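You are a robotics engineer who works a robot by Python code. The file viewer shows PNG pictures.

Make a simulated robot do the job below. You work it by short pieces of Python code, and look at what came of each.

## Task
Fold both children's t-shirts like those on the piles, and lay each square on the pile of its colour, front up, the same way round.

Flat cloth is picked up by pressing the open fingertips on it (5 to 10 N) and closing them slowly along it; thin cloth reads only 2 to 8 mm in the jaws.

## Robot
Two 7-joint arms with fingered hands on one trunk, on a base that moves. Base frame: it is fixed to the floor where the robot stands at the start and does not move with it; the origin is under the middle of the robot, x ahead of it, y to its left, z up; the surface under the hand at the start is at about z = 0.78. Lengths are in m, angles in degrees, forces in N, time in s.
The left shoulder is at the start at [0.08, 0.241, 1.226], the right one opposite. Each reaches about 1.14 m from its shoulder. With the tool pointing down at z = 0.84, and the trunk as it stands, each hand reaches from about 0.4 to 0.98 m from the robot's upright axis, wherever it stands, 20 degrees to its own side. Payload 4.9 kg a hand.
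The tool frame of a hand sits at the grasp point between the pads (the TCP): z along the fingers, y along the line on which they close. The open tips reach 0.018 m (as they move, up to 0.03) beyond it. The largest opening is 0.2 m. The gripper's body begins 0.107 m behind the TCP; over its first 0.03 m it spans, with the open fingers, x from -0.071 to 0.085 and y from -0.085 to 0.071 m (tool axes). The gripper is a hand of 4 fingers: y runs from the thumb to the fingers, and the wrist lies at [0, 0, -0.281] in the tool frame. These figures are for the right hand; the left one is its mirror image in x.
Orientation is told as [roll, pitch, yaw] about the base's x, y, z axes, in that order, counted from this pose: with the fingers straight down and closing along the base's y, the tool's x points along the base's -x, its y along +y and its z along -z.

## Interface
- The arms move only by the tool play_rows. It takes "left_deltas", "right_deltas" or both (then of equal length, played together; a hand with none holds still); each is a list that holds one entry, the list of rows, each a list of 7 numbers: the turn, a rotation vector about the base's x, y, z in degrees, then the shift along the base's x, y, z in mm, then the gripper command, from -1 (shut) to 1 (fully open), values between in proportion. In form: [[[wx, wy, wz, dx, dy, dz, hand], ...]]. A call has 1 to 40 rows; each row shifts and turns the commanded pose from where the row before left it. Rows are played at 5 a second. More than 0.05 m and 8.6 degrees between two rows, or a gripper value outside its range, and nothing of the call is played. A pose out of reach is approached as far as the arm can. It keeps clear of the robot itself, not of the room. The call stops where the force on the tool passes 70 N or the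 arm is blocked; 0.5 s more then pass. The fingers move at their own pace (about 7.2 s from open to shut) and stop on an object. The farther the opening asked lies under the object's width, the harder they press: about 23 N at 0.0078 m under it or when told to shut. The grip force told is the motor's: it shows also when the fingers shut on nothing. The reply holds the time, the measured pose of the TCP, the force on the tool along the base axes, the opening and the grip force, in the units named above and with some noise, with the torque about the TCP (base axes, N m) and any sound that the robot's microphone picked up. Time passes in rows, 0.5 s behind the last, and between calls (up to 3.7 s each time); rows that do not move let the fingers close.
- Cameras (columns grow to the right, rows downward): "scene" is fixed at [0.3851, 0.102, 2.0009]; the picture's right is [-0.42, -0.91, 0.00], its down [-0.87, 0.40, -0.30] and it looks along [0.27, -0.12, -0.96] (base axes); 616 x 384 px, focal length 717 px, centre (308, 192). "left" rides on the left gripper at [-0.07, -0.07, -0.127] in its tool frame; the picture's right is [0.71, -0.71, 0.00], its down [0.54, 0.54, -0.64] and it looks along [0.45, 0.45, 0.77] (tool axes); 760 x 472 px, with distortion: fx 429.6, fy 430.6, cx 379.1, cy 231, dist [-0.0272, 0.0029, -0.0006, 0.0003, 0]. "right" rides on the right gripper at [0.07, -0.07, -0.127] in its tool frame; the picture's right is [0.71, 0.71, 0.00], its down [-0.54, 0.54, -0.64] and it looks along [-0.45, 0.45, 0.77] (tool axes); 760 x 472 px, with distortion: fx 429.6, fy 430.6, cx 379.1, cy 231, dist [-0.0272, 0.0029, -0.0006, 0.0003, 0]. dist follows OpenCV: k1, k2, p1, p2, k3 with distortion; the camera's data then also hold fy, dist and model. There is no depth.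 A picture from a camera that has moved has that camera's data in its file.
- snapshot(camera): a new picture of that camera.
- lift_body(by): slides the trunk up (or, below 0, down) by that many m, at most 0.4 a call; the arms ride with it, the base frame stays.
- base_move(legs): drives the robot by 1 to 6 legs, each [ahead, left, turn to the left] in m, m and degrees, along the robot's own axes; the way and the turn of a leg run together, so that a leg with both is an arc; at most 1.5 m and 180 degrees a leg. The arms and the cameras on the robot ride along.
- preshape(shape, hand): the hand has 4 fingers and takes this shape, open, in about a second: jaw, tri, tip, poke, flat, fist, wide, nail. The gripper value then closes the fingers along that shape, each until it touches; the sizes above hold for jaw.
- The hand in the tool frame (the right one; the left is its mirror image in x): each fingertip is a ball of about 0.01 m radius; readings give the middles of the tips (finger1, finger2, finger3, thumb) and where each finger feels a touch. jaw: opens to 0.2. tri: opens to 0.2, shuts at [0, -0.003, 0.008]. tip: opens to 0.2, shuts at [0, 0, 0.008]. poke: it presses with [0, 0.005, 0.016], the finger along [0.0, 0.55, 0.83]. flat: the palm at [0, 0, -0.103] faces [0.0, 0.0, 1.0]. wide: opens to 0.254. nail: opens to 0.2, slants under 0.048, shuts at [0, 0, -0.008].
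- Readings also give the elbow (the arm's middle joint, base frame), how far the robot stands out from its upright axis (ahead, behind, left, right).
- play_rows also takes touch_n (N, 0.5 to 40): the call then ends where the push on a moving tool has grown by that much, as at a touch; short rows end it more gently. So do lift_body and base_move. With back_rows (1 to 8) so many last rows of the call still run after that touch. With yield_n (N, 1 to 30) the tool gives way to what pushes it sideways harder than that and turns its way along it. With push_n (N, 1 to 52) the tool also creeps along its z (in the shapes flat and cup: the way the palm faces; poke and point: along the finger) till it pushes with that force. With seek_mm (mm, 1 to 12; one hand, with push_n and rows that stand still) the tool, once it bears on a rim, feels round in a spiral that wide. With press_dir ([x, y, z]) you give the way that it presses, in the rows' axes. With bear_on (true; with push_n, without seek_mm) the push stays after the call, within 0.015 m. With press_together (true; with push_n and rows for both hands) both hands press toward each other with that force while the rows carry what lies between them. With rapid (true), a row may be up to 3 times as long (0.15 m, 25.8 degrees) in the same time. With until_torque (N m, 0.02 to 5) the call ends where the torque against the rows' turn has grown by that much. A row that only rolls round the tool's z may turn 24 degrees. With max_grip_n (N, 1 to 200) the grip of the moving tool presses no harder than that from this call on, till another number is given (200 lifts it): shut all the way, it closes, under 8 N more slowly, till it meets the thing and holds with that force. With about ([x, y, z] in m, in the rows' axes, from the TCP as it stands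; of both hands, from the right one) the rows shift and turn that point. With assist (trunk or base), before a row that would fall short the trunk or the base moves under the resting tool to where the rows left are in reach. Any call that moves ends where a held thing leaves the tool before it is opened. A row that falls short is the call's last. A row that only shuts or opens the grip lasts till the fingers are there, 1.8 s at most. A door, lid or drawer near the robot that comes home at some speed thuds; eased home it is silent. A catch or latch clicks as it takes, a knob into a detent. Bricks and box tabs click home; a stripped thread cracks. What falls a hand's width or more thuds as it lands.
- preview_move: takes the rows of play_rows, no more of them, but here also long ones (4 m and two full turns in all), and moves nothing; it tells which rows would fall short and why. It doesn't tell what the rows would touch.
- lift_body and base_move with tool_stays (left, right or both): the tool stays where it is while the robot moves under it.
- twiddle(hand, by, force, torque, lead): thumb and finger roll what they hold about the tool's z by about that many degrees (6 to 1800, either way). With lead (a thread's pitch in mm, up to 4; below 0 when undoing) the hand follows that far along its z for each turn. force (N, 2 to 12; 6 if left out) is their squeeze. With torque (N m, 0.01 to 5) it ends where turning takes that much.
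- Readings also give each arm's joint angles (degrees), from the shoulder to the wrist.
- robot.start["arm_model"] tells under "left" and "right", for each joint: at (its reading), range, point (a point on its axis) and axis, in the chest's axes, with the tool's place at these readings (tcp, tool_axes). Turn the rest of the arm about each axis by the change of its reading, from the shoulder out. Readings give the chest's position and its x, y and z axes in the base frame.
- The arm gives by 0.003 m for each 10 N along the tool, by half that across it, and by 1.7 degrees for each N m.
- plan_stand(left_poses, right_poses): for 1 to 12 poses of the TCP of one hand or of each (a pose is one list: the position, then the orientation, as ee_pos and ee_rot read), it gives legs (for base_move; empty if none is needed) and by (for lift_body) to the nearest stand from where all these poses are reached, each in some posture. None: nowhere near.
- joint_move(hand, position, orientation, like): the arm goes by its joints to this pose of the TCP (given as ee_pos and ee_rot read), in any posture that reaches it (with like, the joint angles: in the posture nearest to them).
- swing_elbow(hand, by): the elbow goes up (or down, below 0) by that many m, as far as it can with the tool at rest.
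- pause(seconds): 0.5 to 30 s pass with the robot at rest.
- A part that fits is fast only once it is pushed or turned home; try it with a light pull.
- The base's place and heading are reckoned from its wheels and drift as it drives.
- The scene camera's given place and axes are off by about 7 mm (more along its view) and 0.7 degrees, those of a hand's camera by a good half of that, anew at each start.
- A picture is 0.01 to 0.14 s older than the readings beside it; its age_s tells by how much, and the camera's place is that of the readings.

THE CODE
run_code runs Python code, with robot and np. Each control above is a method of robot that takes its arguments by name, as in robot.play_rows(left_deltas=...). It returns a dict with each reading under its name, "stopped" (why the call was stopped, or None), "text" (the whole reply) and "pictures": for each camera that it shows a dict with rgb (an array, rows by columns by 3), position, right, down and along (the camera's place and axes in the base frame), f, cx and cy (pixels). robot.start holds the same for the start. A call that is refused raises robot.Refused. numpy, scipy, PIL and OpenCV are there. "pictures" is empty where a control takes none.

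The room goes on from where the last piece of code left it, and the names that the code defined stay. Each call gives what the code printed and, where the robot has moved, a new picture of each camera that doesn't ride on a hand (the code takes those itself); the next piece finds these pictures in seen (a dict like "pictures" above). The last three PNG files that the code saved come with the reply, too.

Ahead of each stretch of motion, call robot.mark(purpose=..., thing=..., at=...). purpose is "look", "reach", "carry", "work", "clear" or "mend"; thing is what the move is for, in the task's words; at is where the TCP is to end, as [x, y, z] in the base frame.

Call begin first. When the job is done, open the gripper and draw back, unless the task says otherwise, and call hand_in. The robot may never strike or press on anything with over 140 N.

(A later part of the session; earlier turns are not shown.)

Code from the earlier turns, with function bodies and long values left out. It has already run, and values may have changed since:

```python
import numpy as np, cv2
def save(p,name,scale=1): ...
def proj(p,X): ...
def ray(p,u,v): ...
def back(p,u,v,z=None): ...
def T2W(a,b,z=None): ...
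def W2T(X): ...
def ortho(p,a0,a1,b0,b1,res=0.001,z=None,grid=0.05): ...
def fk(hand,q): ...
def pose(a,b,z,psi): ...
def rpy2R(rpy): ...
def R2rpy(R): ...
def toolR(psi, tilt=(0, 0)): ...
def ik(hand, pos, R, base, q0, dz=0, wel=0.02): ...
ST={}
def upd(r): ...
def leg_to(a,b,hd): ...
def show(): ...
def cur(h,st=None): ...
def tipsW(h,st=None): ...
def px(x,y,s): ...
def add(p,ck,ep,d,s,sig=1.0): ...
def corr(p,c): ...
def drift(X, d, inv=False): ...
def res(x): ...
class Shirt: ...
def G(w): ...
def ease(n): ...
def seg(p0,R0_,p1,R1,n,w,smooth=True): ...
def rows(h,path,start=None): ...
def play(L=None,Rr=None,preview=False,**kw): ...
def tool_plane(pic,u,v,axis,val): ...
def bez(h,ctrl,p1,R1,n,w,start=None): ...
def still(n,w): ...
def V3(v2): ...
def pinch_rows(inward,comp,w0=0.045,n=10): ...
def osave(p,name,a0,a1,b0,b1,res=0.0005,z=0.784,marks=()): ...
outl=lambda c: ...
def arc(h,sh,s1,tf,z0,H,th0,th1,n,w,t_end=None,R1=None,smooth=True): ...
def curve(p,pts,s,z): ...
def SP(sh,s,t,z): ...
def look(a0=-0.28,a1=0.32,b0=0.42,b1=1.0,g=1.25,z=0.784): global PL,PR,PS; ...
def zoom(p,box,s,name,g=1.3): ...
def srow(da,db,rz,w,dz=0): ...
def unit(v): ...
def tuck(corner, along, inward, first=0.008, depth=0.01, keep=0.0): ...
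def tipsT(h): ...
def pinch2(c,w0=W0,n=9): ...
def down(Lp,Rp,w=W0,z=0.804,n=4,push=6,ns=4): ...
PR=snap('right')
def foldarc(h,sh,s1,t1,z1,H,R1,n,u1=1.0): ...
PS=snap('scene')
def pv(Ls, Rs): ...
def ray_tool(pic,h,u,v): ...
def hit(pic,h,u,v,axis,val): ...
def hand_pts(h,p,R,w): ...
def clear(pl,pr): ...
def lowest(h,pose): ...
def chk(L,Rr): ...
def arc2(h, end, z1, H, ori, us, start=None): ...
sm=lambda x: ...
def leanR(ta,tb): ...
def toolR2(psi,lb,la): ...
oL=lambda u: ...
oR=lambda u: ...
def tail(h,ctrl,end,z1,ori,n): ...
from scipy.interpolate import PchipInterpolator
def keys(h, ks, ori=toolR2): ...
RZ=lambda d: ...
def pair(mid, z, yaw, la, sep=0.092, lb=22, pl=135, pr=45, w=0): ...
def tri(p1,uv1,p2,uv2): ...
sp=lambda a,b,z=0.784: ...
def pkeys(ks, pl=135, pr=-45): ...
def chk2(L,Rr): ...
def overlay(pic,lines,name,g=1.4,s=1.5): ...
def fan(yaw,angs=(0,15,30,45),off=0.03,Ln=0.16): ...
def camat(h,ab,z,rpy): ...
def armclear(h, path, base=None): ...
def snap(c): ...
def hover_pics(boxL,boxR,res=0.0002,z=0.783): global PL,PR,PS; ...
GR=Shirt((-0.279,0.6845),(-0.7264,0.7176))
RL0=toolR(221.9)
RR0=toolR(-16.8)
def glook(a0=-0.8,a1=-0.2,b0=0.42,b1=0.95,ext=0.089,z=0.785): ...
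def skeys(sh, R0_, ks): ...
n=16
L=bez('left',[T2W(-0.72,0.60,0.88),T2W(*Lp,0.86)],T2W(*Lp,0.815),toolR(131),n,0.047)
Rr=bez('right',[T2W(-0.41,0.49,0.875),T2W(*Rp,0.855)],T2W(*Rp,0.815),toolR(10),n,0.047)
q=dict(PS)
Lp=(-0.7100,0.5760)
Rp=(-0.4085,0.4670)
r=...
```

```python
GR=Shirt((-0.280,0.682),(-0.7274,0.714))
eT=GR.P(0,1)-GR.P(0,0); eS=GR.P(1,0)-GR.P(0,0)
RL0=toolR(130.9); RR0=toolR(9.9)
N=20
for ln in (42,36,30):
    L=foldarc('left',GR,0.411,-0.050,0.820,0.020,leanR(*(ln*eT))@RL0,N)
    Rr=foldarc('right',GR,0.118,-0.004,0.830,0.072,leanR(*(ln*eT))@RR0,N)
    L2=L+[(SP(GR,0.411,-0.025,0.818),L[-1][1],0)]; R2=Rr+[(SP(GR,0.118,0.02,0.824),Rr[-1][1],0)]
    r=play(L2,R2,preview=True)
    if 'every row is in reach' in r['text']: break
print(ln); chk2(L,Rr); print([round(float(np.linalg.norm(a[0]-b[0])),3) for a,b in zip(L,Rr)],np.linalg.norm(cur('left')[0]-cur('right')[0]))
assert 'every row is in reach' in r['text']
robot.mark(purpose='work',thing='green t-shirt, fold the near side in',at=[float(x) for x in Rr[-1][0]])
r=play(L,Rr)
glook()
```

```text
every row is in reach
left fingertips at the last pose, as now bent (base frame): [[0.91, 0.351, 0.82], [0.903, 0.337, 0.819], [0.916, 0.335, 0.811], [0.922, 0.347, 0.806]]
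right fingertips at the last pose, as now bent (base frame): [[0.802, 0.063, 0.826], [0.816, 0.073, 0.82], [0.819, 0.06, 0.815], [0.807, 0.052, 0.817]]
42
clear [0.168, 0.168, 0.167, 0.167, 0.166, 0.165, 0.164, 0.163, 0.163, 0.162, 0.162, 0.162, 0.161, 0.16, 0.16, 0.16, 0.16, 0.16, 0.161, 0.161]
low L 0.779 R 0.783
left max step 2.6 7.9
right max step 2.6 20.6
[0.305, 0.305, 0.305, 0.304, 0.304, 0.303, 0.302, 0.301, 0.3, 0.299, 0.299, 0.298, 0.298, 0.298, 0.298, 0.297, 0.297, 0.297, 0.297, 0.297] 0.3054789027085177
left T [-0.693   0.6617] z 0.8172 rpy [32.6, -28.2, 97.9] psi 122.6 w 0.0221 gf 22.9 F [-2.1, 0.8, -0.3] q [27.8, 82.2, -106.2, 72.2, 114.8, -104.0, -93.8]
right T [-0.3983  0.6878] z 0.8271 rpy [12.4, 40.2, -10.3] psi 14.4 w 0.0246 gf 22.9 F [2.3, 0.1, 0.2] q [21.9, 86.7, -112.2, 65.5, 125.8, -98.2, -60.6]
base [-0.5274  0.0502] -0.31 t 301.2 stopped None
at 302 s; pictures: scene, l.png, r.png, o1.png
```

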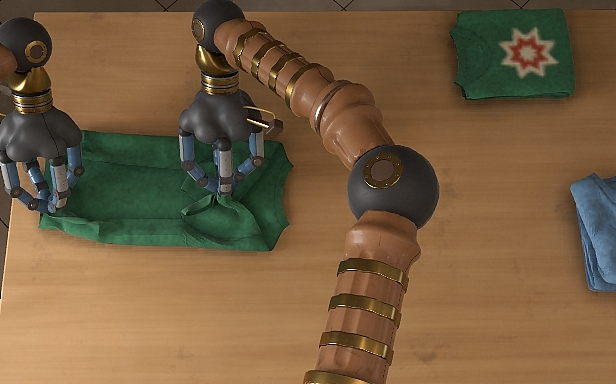

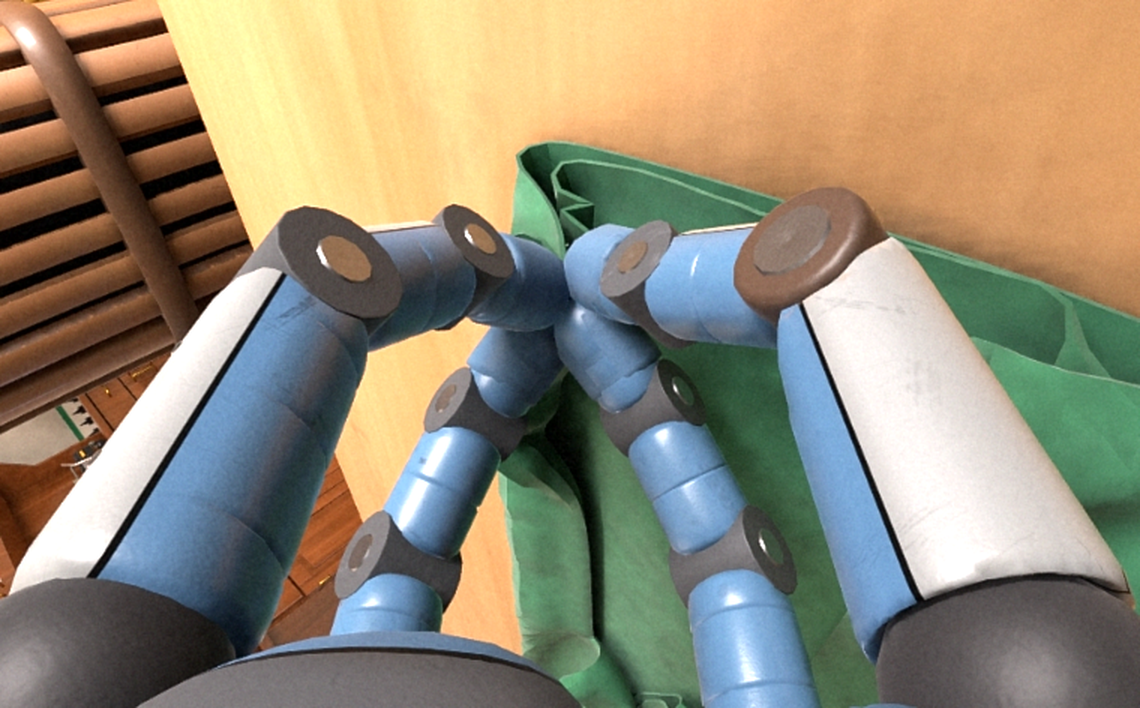

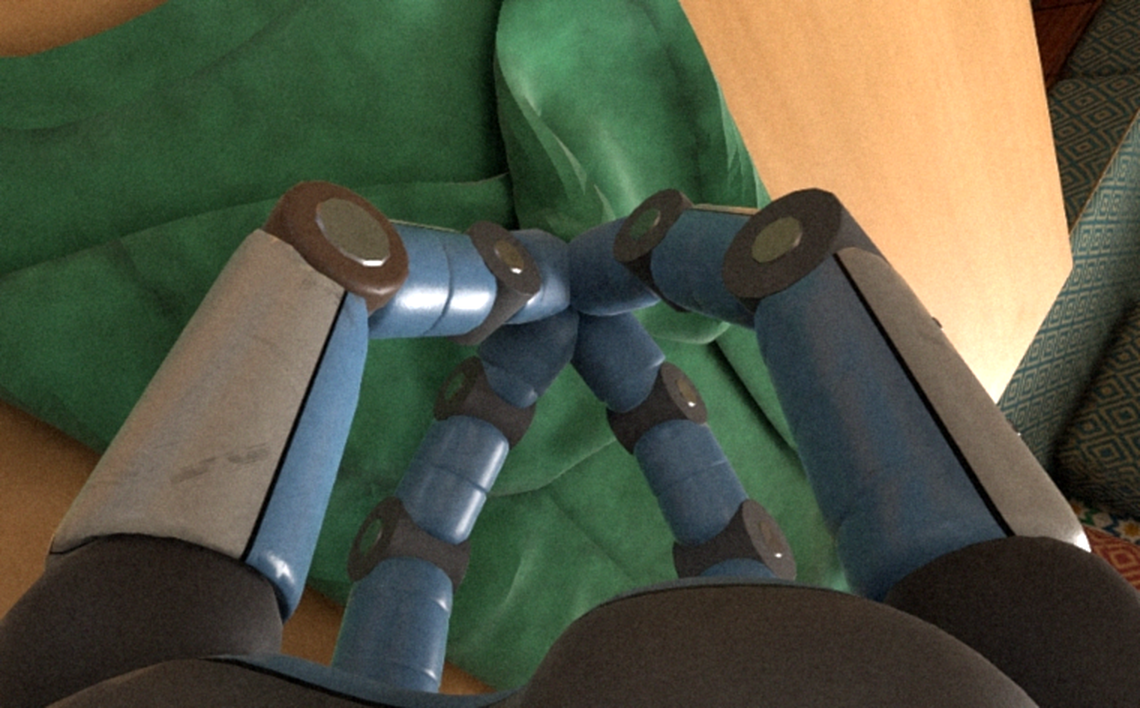

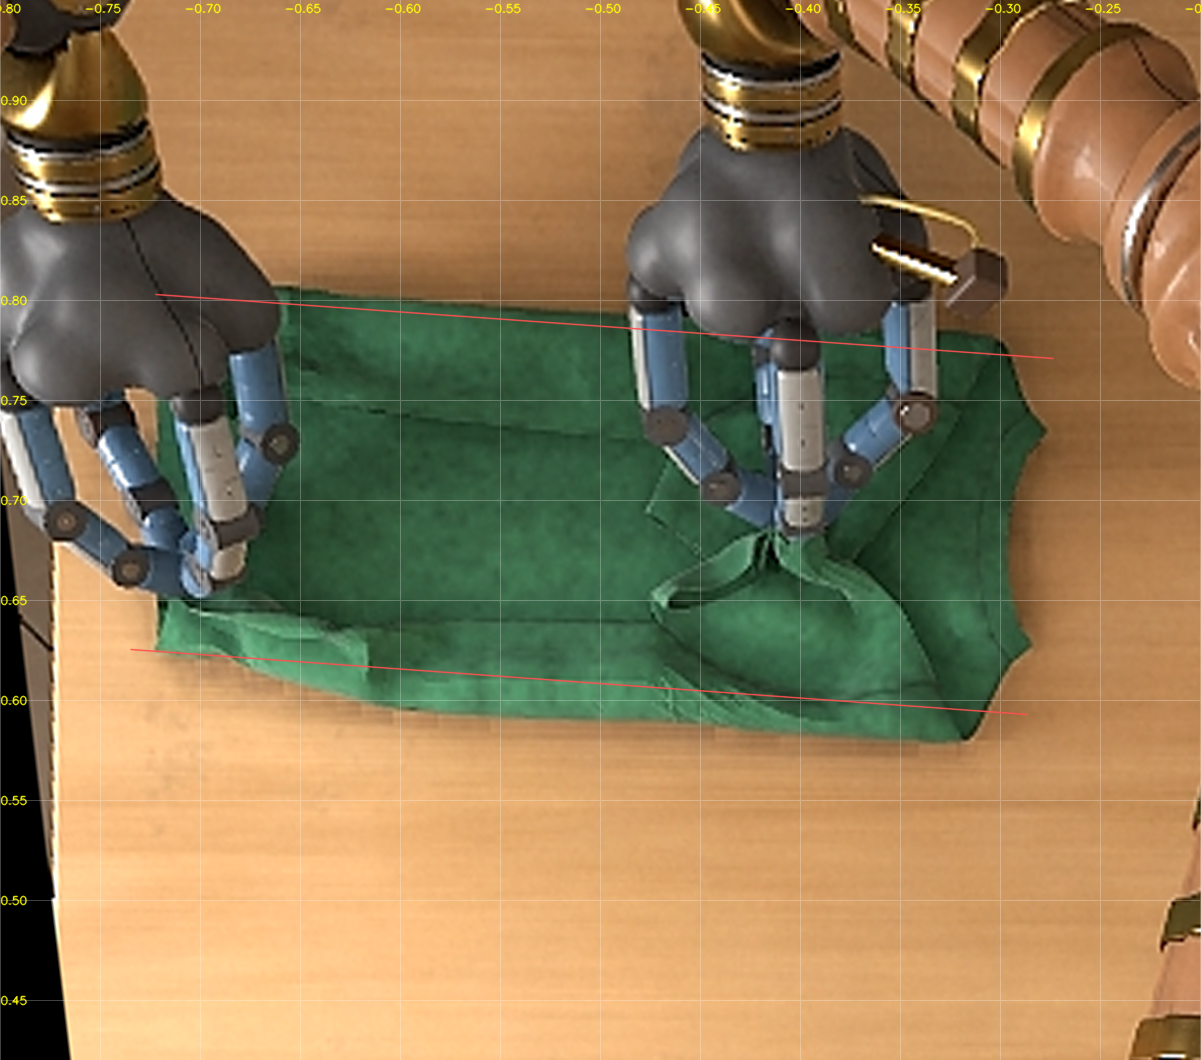

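```python
L=seg(*cur('left'),SP(GR,0.412,-0.030,0.818),cur('left')[1],6,0)
Rr=seg(*cur('right'),SP(GR,0.117,0.028,0.826),cur('right')[1],6,0)
r=play(L,Rr)
glook()
```

```text
left T [-0.6933  0.6822] z 0.8184 rpy [32.5, -28.2, 97.9] psi 122.6 w 0.0221 gf 22.5 F [-2.1, -0.2, -1.6] q [25.5, 81.7, -105.6, 66.9, 114.1, -105.5, -96.5]
right T [-0.3942  0.7184] z 0.8257 rpy [12.4, 40.2, -10.3] psi 14.4 w 0.0227 gf 23.1 F [0.9, 0.0, 0.0] q [18.2, 85.5, -112.3, 56.1, 125.4, -101.3, -65.3]
base [-0.5274  0.0502] -0.31 t 303.3 stopped None
at 304 s; pictures: scene, l.png, r.png, o1.png
```

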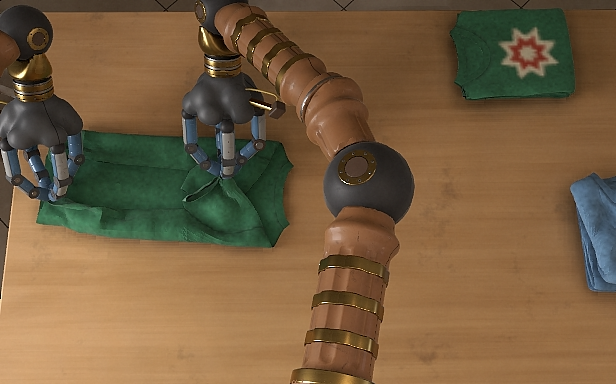

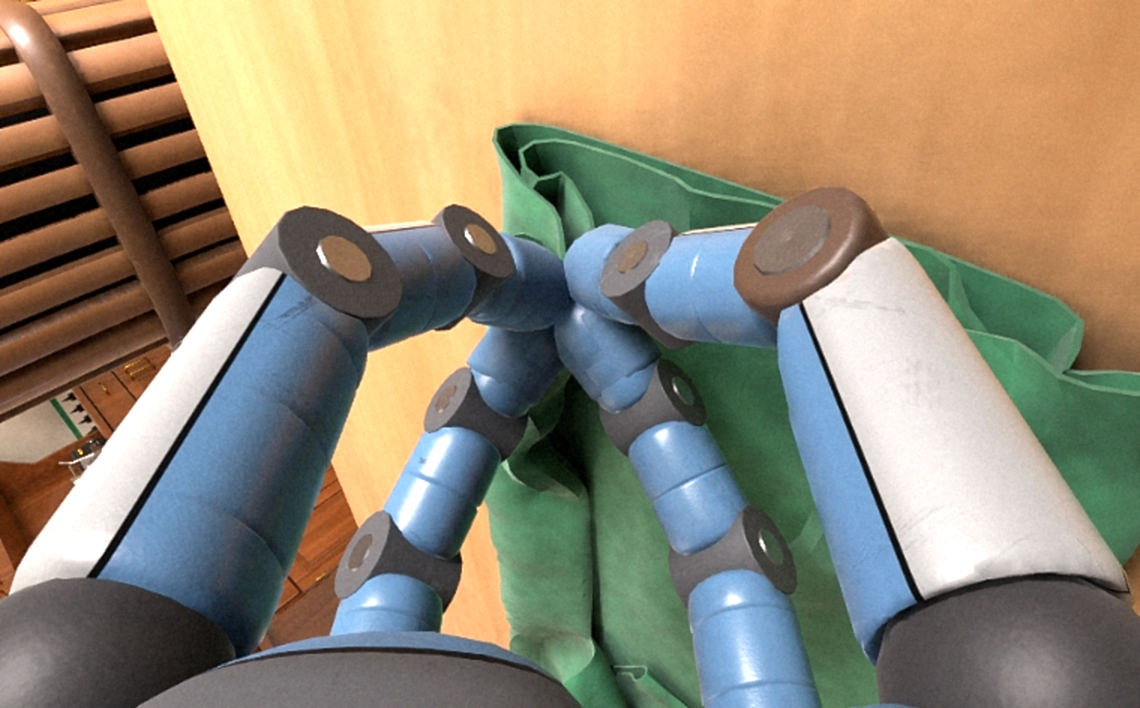

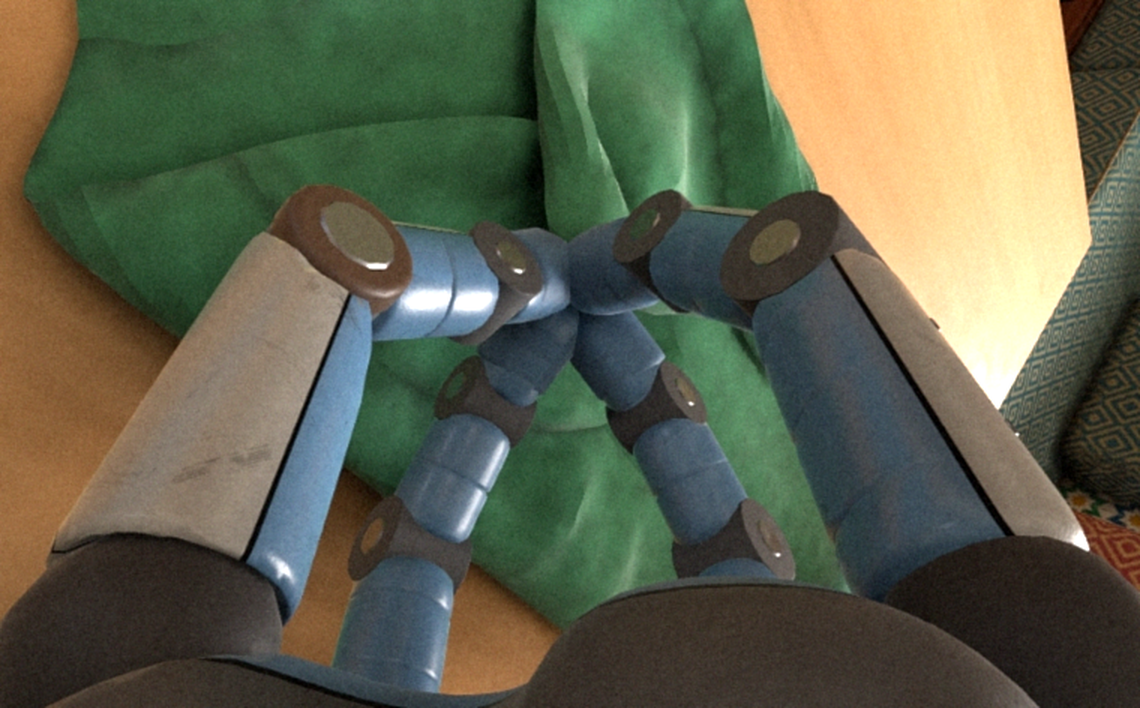

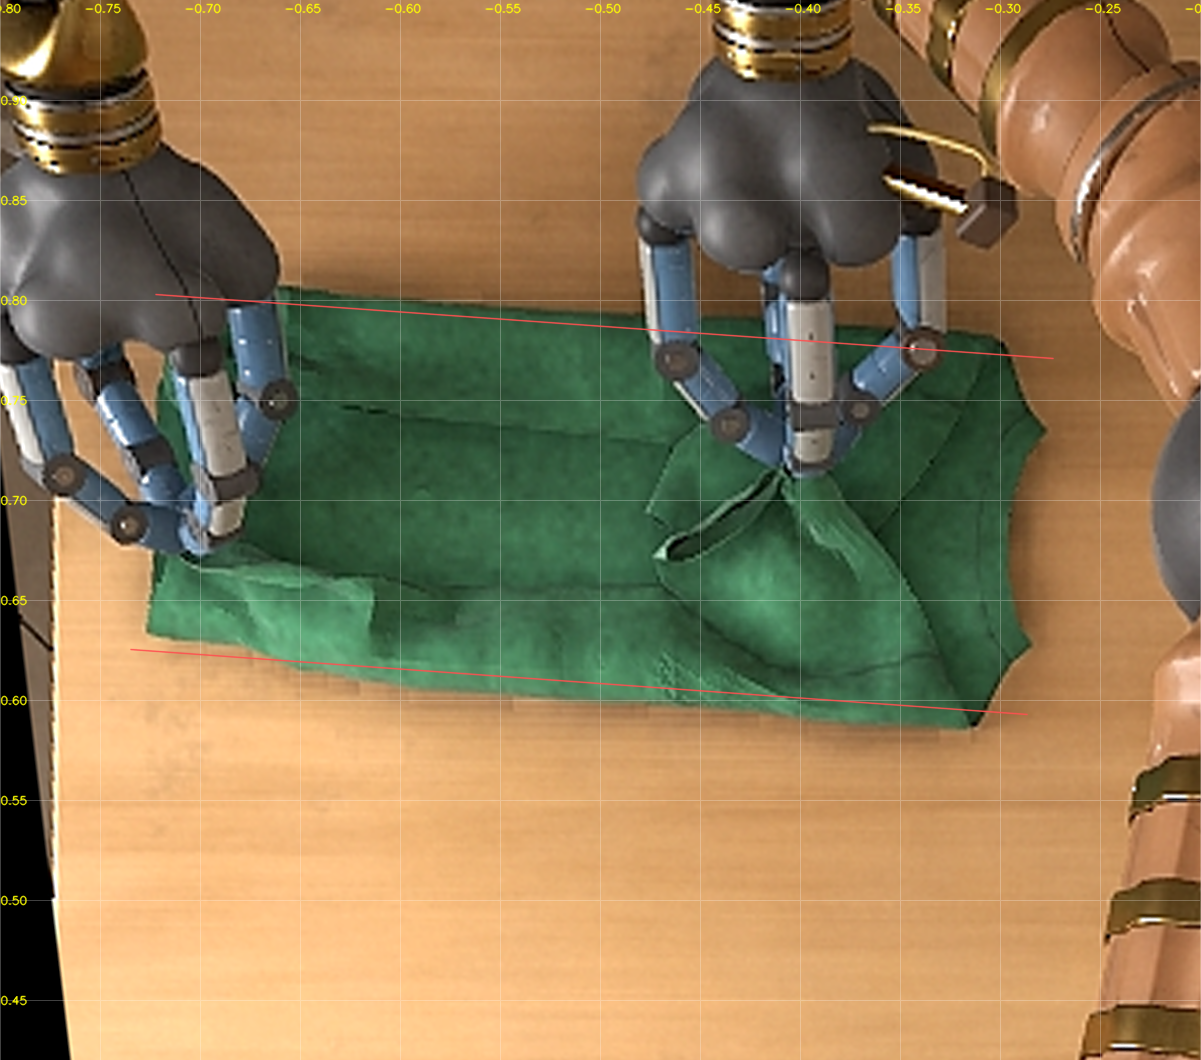

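```python
L=skeys(GR,RL0,[(0,0.412,-0.030,0.818,42,0,0,0),(2,0.412,-0.029,0.818,42,0,0,0),(3,0.412,-0.029,0.819,41,0,0,0.035),(6,0.411,-0.031,0.822,28,0,0,0.044),(10,0.411,-0.031,0.818,4,0,0,0.044),(13,0.428,-0.012,0.815,-9,-4,0,0.044),(17,0.458,0.018,0.815,-12,-6,0,0.044),(21,0.455,0.010,0.868,-4,0,0,0.047)])
Rr=skeys(GR,RR0,[(0,0.117,0.028,0.826,42,0,0,0),(2,0.117,0.040,0.826,42,0,0,0),(3,0.117,0.041,0.827,41,0,0,0.035),(6,0.117,0.040,0.832,27,0,0,0.044),(10,0.117,0.040,0.828,0,0,0,0.044),(13,0.112,0.066,0.825,-13,0,0,0.044),(17,0.102,0.112,0.824,-16,0,0,0.044),(21,0.125,0.115,0.880,-5,0,6,0.047)])
chk2(L,Rr); print([round(lowest('left',x),3) for x in L]); print([round(lowest('right',x),3) for x in Rr])
r=play(L,Rr,preview=True)
assert 'every row is in reach' in r['text']
r=play(L[:2],Rr[:2])
robot.mark(purpose='clear',thing='green t-shirt, near sleeve and hem corner',at=[float(x) for x in Rr[-1][0]])
r=play(L[2:],Rr[2:])
glook()
```

```text
clear [0.164, 0.164, 0.158, 0.155, 0.153, 0.152, 0.151, 0.15, 0.149, 0.148, 0.151, 0.158, 0.167, 0.177, 0.19, 0.202, 0.206, 0.205, 0.201, 0.195, 0.187]
low L 0.79 R 0.793
left max step 6.4 20.1
right max step 7.3 22.6
[np.float64(0.794), np.float64(0.794), np.float64(0.79), np.float64(0.791), np.float64(0.793), np.float64(0.794), np.float64(0.796), np.float64(0.797), np.float64(0.798), np.float64(0.798), np.float64(0.798), np.float64(0.794), np.float64(0.792), np.float64(0.791), np.float64(0.791), np.float64(0.79), np.float64(0.79), np.float64(0.795), np.float64(0.808), np.float64(0.827), np.float64(0.848)]
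[np.float64(0.8), np.float64(0.8), np.float64(0.793), np.float64(0.795), np.float64(0.798), np.float64(0.801), np.float64(0.803), np.float64(0.806), np.float64(0.808), np.float64(0.81), np.float64(0.806), np.float64(0.802), np.float64(0.8), np.float64(0.799), np.float64(0.798), np.float64(0.798), np.float64(0.798), np.float64(0.803), np.float64(0.817), np.float64(0.836), np.float64(0.859)]
every row is in reach
left fingertips at the last pose, as now bent (base frame): [[0.96, 0.372, 0.865], [0.955, 0.36, 0.864], [0.968, 0.357, 0.868], [0.978, 0.367, 0.864]]
right fingertips at the last pose, as now bent (base frame): [[0.887, 0.023, 0.876], [0.901, 0.034, 0.877], [0.906, 0.021, 0.88], [0.896, 0.011, 0.878]]
left T [-0.6925  0.6822] z 0.8178 rpy [32.5, -28.2, 98.0] psi 122.7 w 0.0221 gf 23.2 F [-2.7, 1.9, -0.3] q [25.4, 81.7, -105.6, 66.8, 114.0, -105.5, -96.5]
right T [-0.394   0.7303] z 0.8258 rpy [12.5, 40.7, -9.7] psi 15.0 w 0.0224 gf 22.6 F [2.1, 0.5, -0.5] q [16.0, 84.7, -112.0, 51.0, 125.0, -103.6, -67.9]
base [-0.5274  0.0502] -0.31 t 304.5 stopped None
left T [-0.7333  0.7242] z 0.868 rpy [-2.9, 2.9, 106.2] psi 130.9 w 0.0465 gf 0.1 F [-2.5, -0.3, -1.8] q [47.1, 93.4, -103.0, 108.0, 85.4, -74.2, -77.2]
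right T [-0.3963  0.8054] z 0.8797 rpy [-1.8, -4.9, -8.8] psi 15.9 w 0.0456 gf 0.0 F [1.8, -0.1, -1.6] q [29.6, 103.1, -113.2, 92.0, 98.0, -64.3, -46.8]
base [-0.5274  0.0502] -0.31 t 308.9 stopped None
at 309 s; pictures: scene, l.png, r.png, o1.png
```

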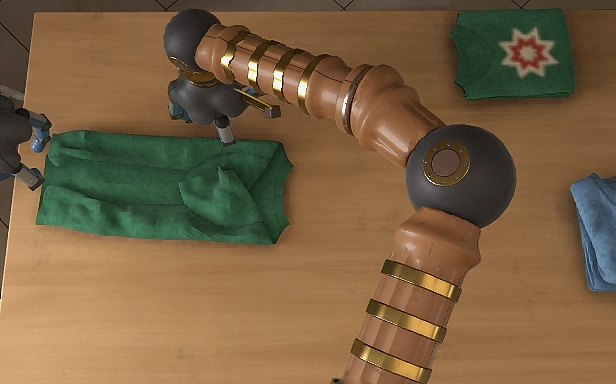

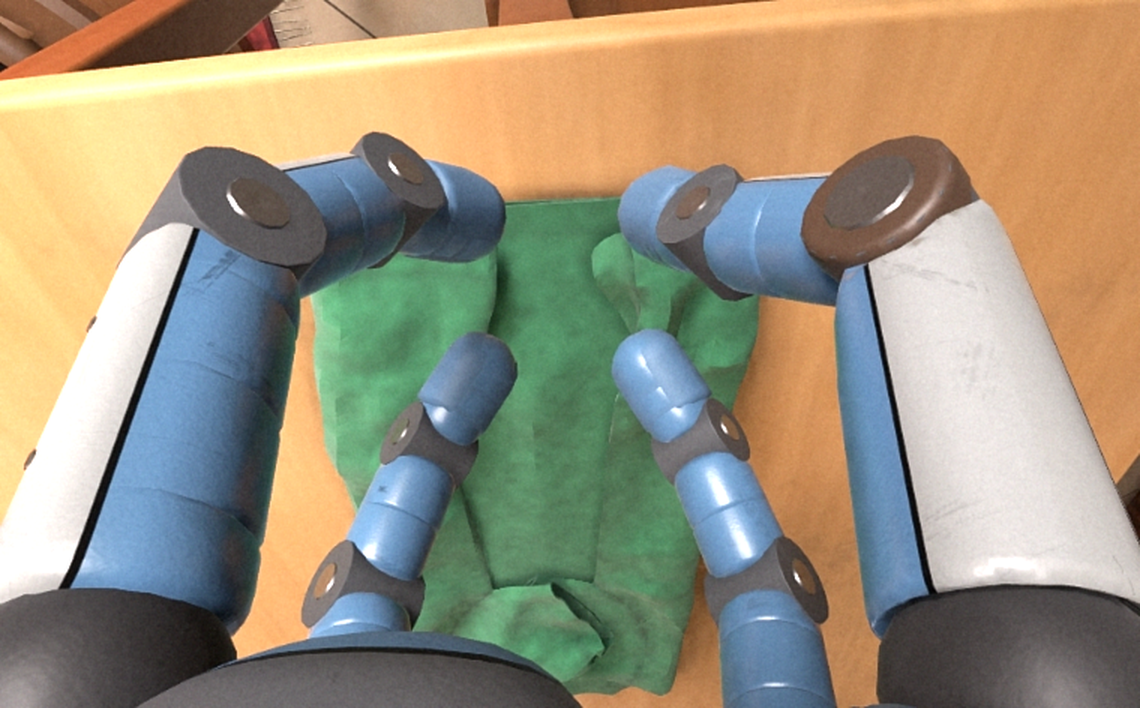

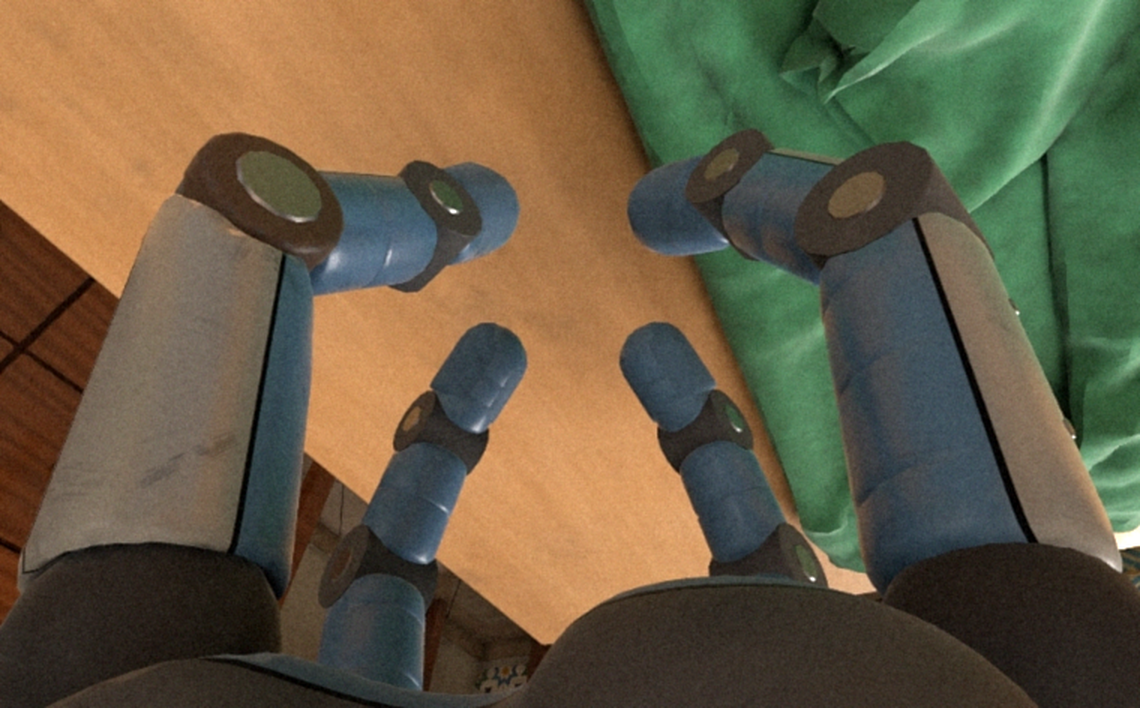

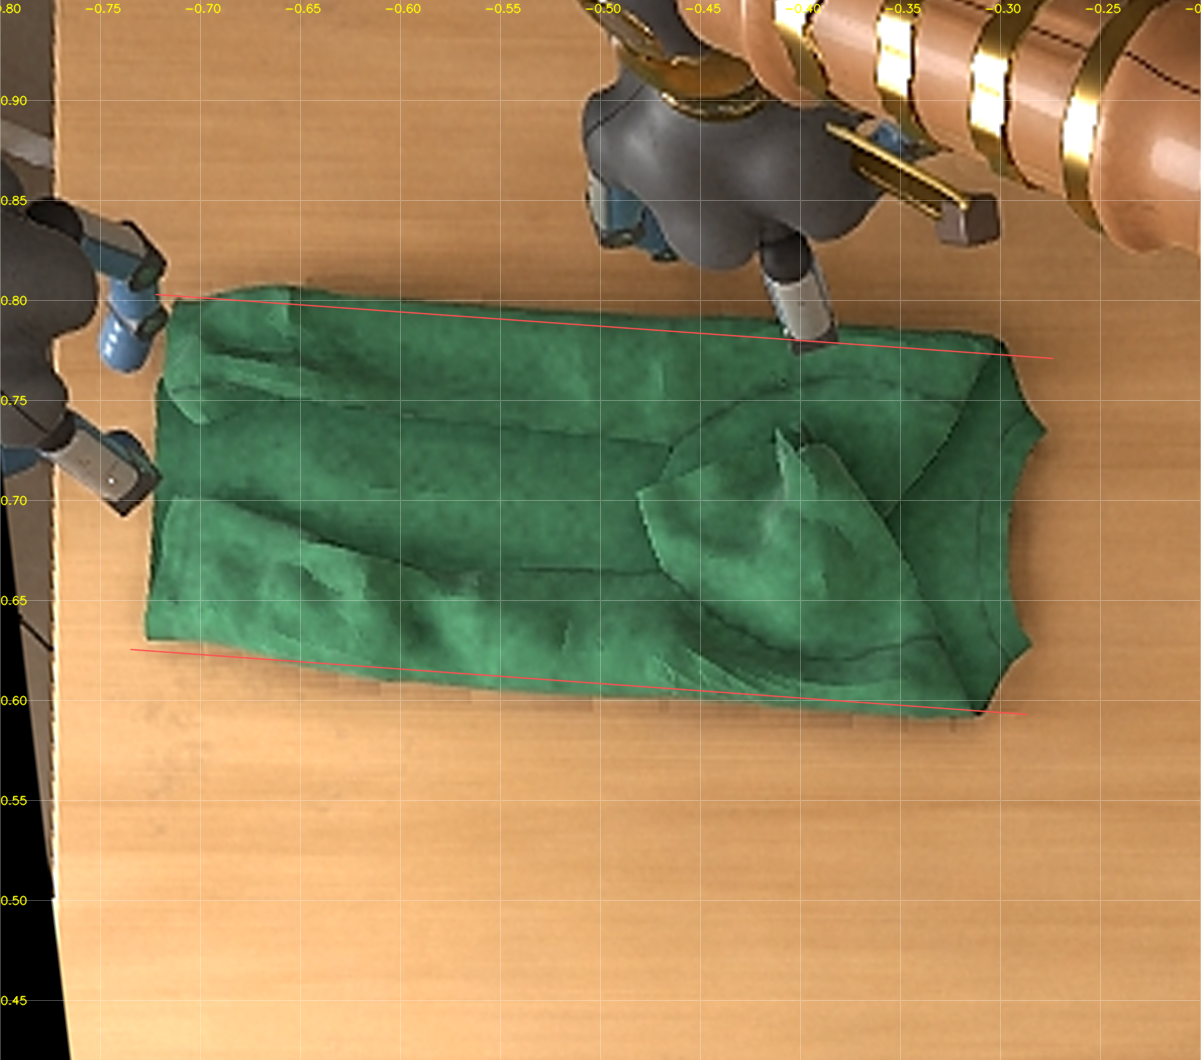

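```python
Lp=(-0.699,0.653); Rp=(-0.6905,0.7765)
n=13
L=bez('left',[T2W(-0.71,0.665,0.875),T2W(*Lp,0.855)],T2W(*Lp,0.817),toolR(130),n,0.047)
Rr=bez('right',[T2W(-0.55,0.83,0.895),T2W(-0.66,0.83,0.885)],T2W(-0.683,0.822,0.858),toolR(42),n,0.047)
chk(L,Rr)
r=play(L,Rr,preview=True)
assert 'every row is in reach' in r['text']
robot.mark(purpose='reach',thing='green t-shirt, hem corners',at=[float(x) for x in T2W(*Lp,0.80)])
r=play(L,Rr); print(W2T(ST['left_elbow']),W2T(ST['right_elbow']))
hover_pics(Lp,Rp,z=0.786)
```

```text
clear [0.164, 0.136, 0.107, 0.08, 0.059, 0.05, 0.051, 0.059, 0.057, 0.05, 0.046, 0.044, 0.043]
low L 0.799 R 0.84
left max step 0.5 11.2
right max step 3.0 33.3
every row is in reach
left fingertips at the last pose, as now bent (base frame): [[0.877, 0.394, 0.809], [0.853, 0.353, 0.809], [0.894, 0.33, 0.809], [0.917, 0.371, 0.809]]
right fingertips at the last pose, as now bent (base frame): [[1.001, 0.267, 0.85], [1.022, 0.308, 0.85], [1.064, 0.286, 0.85], [1.042, 0.245, 0.85]]
left T [-0.6997  0.6532] z 0.8171 rpy [0.4, -0.2, 105.4] psi 130.1 w 0.0465 gf 0.1 F [-1.0, -0.8, 1.6] q [45.4, 90.5, -107.5, 114.1, 83.2, -73.8, -70.1]
right T [-0.6827  0.8218] z 0.8582 rpy [0.2, 0.1, 17.3] psi 42.0 w 0.0459 gf 0.0 F [3.8, 0.4, -0.1] q [-4.9, 93.1, -110.3, 56.2, 104.3, -74.9, -73.5]
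base [-0.5274  0.0502] -0.31 t 312.6 stopped None
[-1.0557  0.4744] [-0.3589  0.5724]
tips L [[-0.7244, 0.6324], [-0.6776, 0.627], [-0.6742, 0.6741], [-0.7206, 0.6782]] R [[-0.6594, 0.7969], [-0.7073, 0.7997], [-0.7047, 0.8464], [-0.6585, 0.8433]]
at 313 s; pictures: scene, l.png, r.png
```

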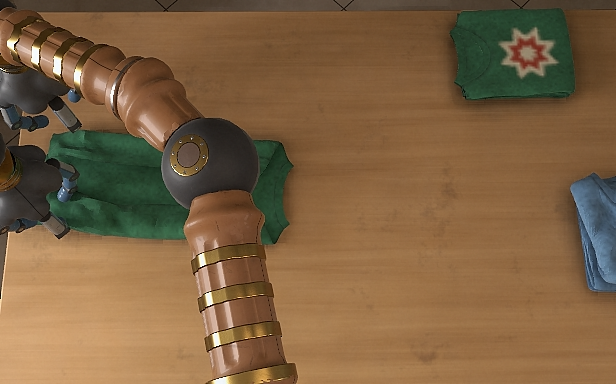

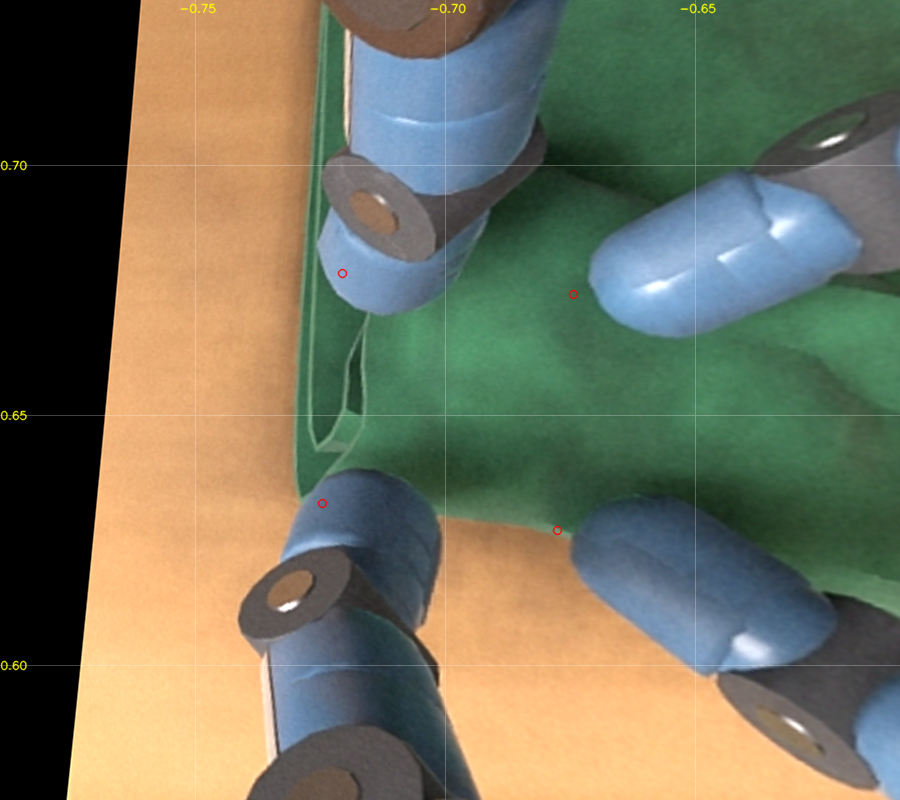

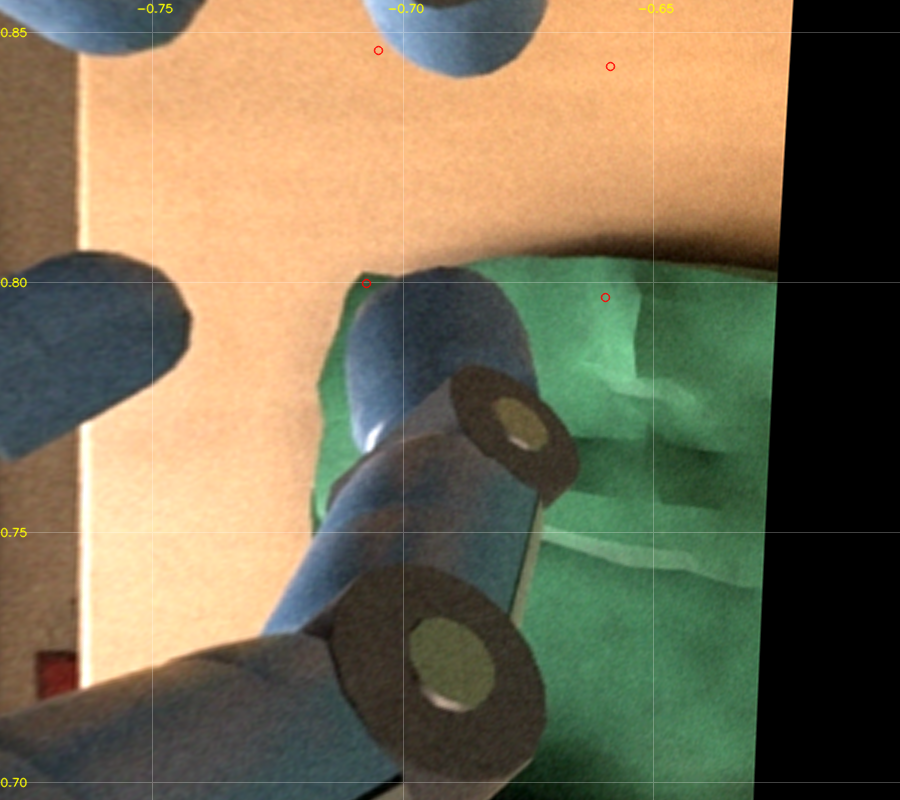

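```python
down((-0.7000,0.6545),None,w=0.048,z=0.806,n=2)
r=upd(robot.play_rows(left_deltas=[still(4,0.048)+pinch2((0.011,0.006),0.048,9)],push_n=7)); show()
print(ST['left_fingertips'])
glook()
q=dict(PR); q['rgb']=np.clip(PR['rgb']*1.6,0,255); osave(q,'r.png',-0.78,-0.60,0.70,0.86,0.0002,z=0.786)
```

```text
left T [-0.6998  0.6539] z 0.8057 rpy [0.5, -0.2, 105.4] psi 130.1 w 0.0476 gf 0.1 F [-1.9, -0.2, 0.4] q [45.2, 89.5, -108.3, 113.5, 82.2, -73.4, -70.2]
right T [-0.6826  0.822 ] z 0.8583 rpy [0.2, 0.1, 17.3] psi 42.0 w 0.0459 gf 0.1 F [3.8, 0.4, -0.2] q [-4.9, 93.1, -110.3, 56.1, 104.3, -74.9, -73.6]
base [-0.5274  0.0502] -0.31 t 313.4 stopped None
left T [-0.6905  0.6608] z 0.7968 rpy [0.4, -0.2, 105.5] psi 130.2 w 0.0305 gf 23.3 F [-3.6, 2.1, 7.3] q [43.7, 88.4, -108.6, 111.7, 81.6, -73.4, -70.2]
right T [-0.6827  0.8219] z 0.8585 rpy [0.2, 0.1, 17.3] psi 42.0 w 0.0459 gf 0.0 F [3.8, 0.6, -0.1] q [-5.0, 93.0, -110.3, 56.0, 104.3, -75.0, -73.7]
base [-0.5274  0.0502] -0.31 t 317.2 stopped None
[[-0.0132, -0.0036, 0.0019], [0.0, 0.0118, 0.0022], [0.0121, -0.001, 0.0012], [0.0002, -0.0152, 0.0034]]
at 317 s; pictures: scene, l.png, o1.png, r.png
```

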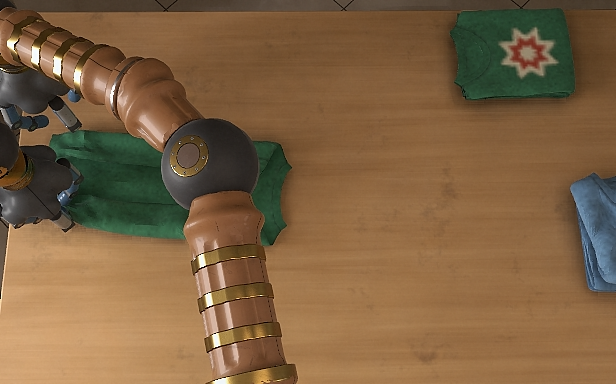

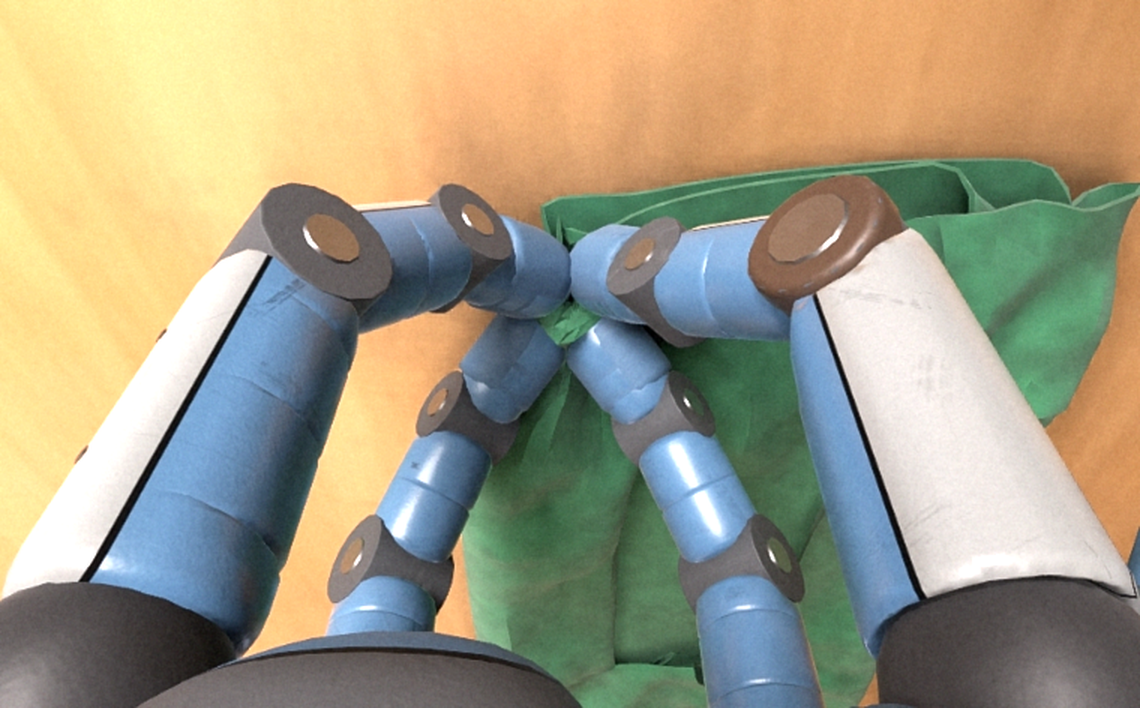

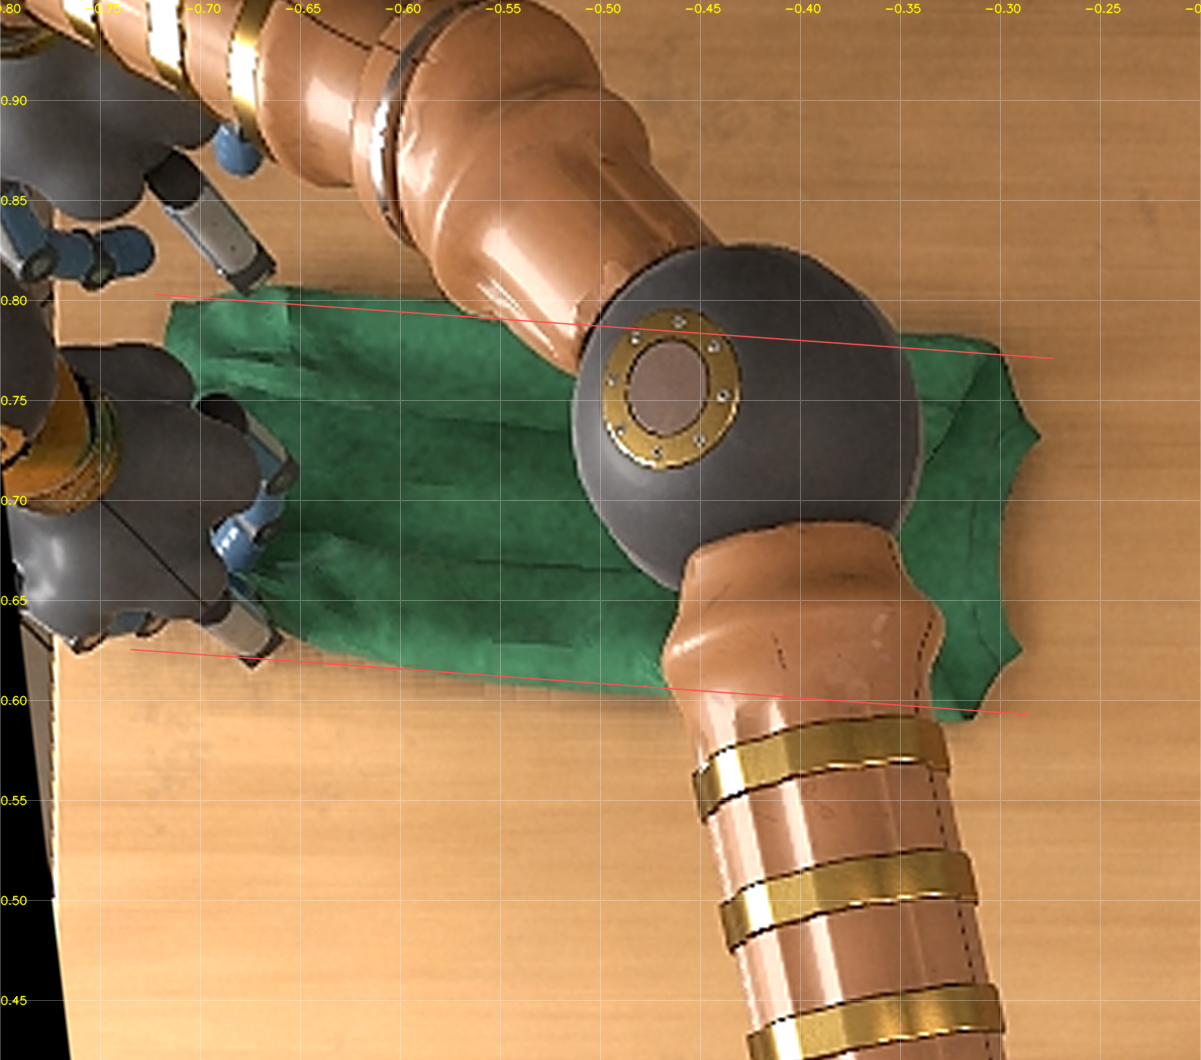

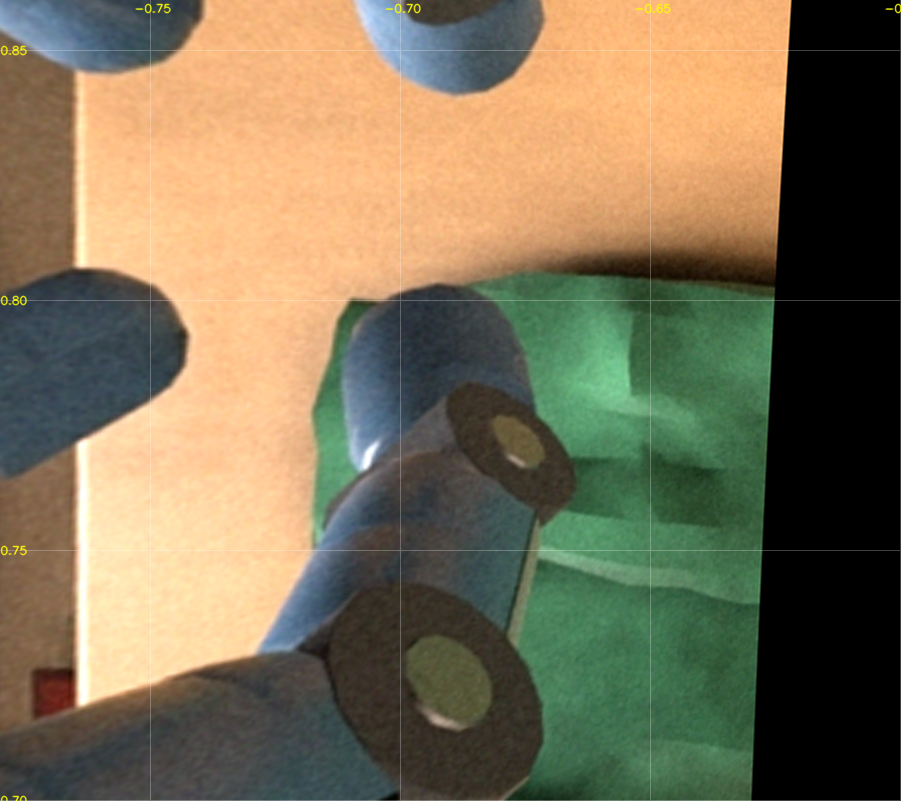

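```python
Rp=(-0.6890,0.7780)
n=8
L=bez('left',[T2W(-0.6905,0.661,0.805)],T2W(-0.6905,0.661,0.808),toolR(130.2,(0,-27)),n,0)
Rr=bez('right',[T2W(-0.686,0.805,0.853),T2W(*Rp,0.85)],T2W(*Rp,0.808),toolR(42),n,0.048)
chk2(L,Rr)
print(clear((L[-1][0],L[-1][1],0.02),(T2W(Rp[0]+0.011,Rp[1]-0.005,0.797),toolR(42),0.02)))
r=play(L,Rr,preview=True)
assert 'every row is in reach' in r['text']
r=play(L,Rr)
hover_pics((-0.69,0.66),Rp,z=0.786)
```

```text
clear [0.04, 0.038, 0.035, 0.031, 0.025, 0.021, 0.02, 0.02]
low L 0.78 R 0.79
left max step 5.0 1.9
right max step 0.0 11.6
0.020791263253817496
every row is in reach
left fingertips at the last pose, as now bent (base frame): [[0.888, 0.363, 0.801], [0.878, 0.346, 0.799], [0.892, 0.338, 0.808], [0.902, 0.354, 0.807]]
right fingertips at the last pose, as now bent (base frame): [[0.963, 0.291, 0.799], [0.985, 0.332, 0.799], [1.026, 0.311, 0.8], [1.005, 0.269, 0.8]]
left T [-0.6896  0.6605] z 0.8052 rpy [-21.7, 16.7, 101.9] psi 126.6 w 0.0288 gf 23.1 F [-2.9, -2.3, -1.6] q [48.2, 87.2, -115.4, 129.9, 42.2, -73.0, -46.2]
right T [-0.6883  0.7777] z 0.8074 rpy [-0.1, 0.1, 17.2] psi 41.9 w 0.0468 gf 0.1 F [1.0, 0.9, 0.9] q [-3.5, 91.1, -112.7, 64.6, 100.9, -70.0, -66.2]
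base [-0.5274  0.0502] -0.31 t 319.4 stopped None
tips L [[-0.701, 0.6567], [-0.6821, 0.6535], [-0.6799, 0.669], [-0.6992, 0.6726]] R [[-0.6657, 0.7523], [-0.7129, 0.7557], [-0.7103, 0.8024], [-0.6635, 0.8004]]
at 320 s; pictures: scene, l.png, r.png
```

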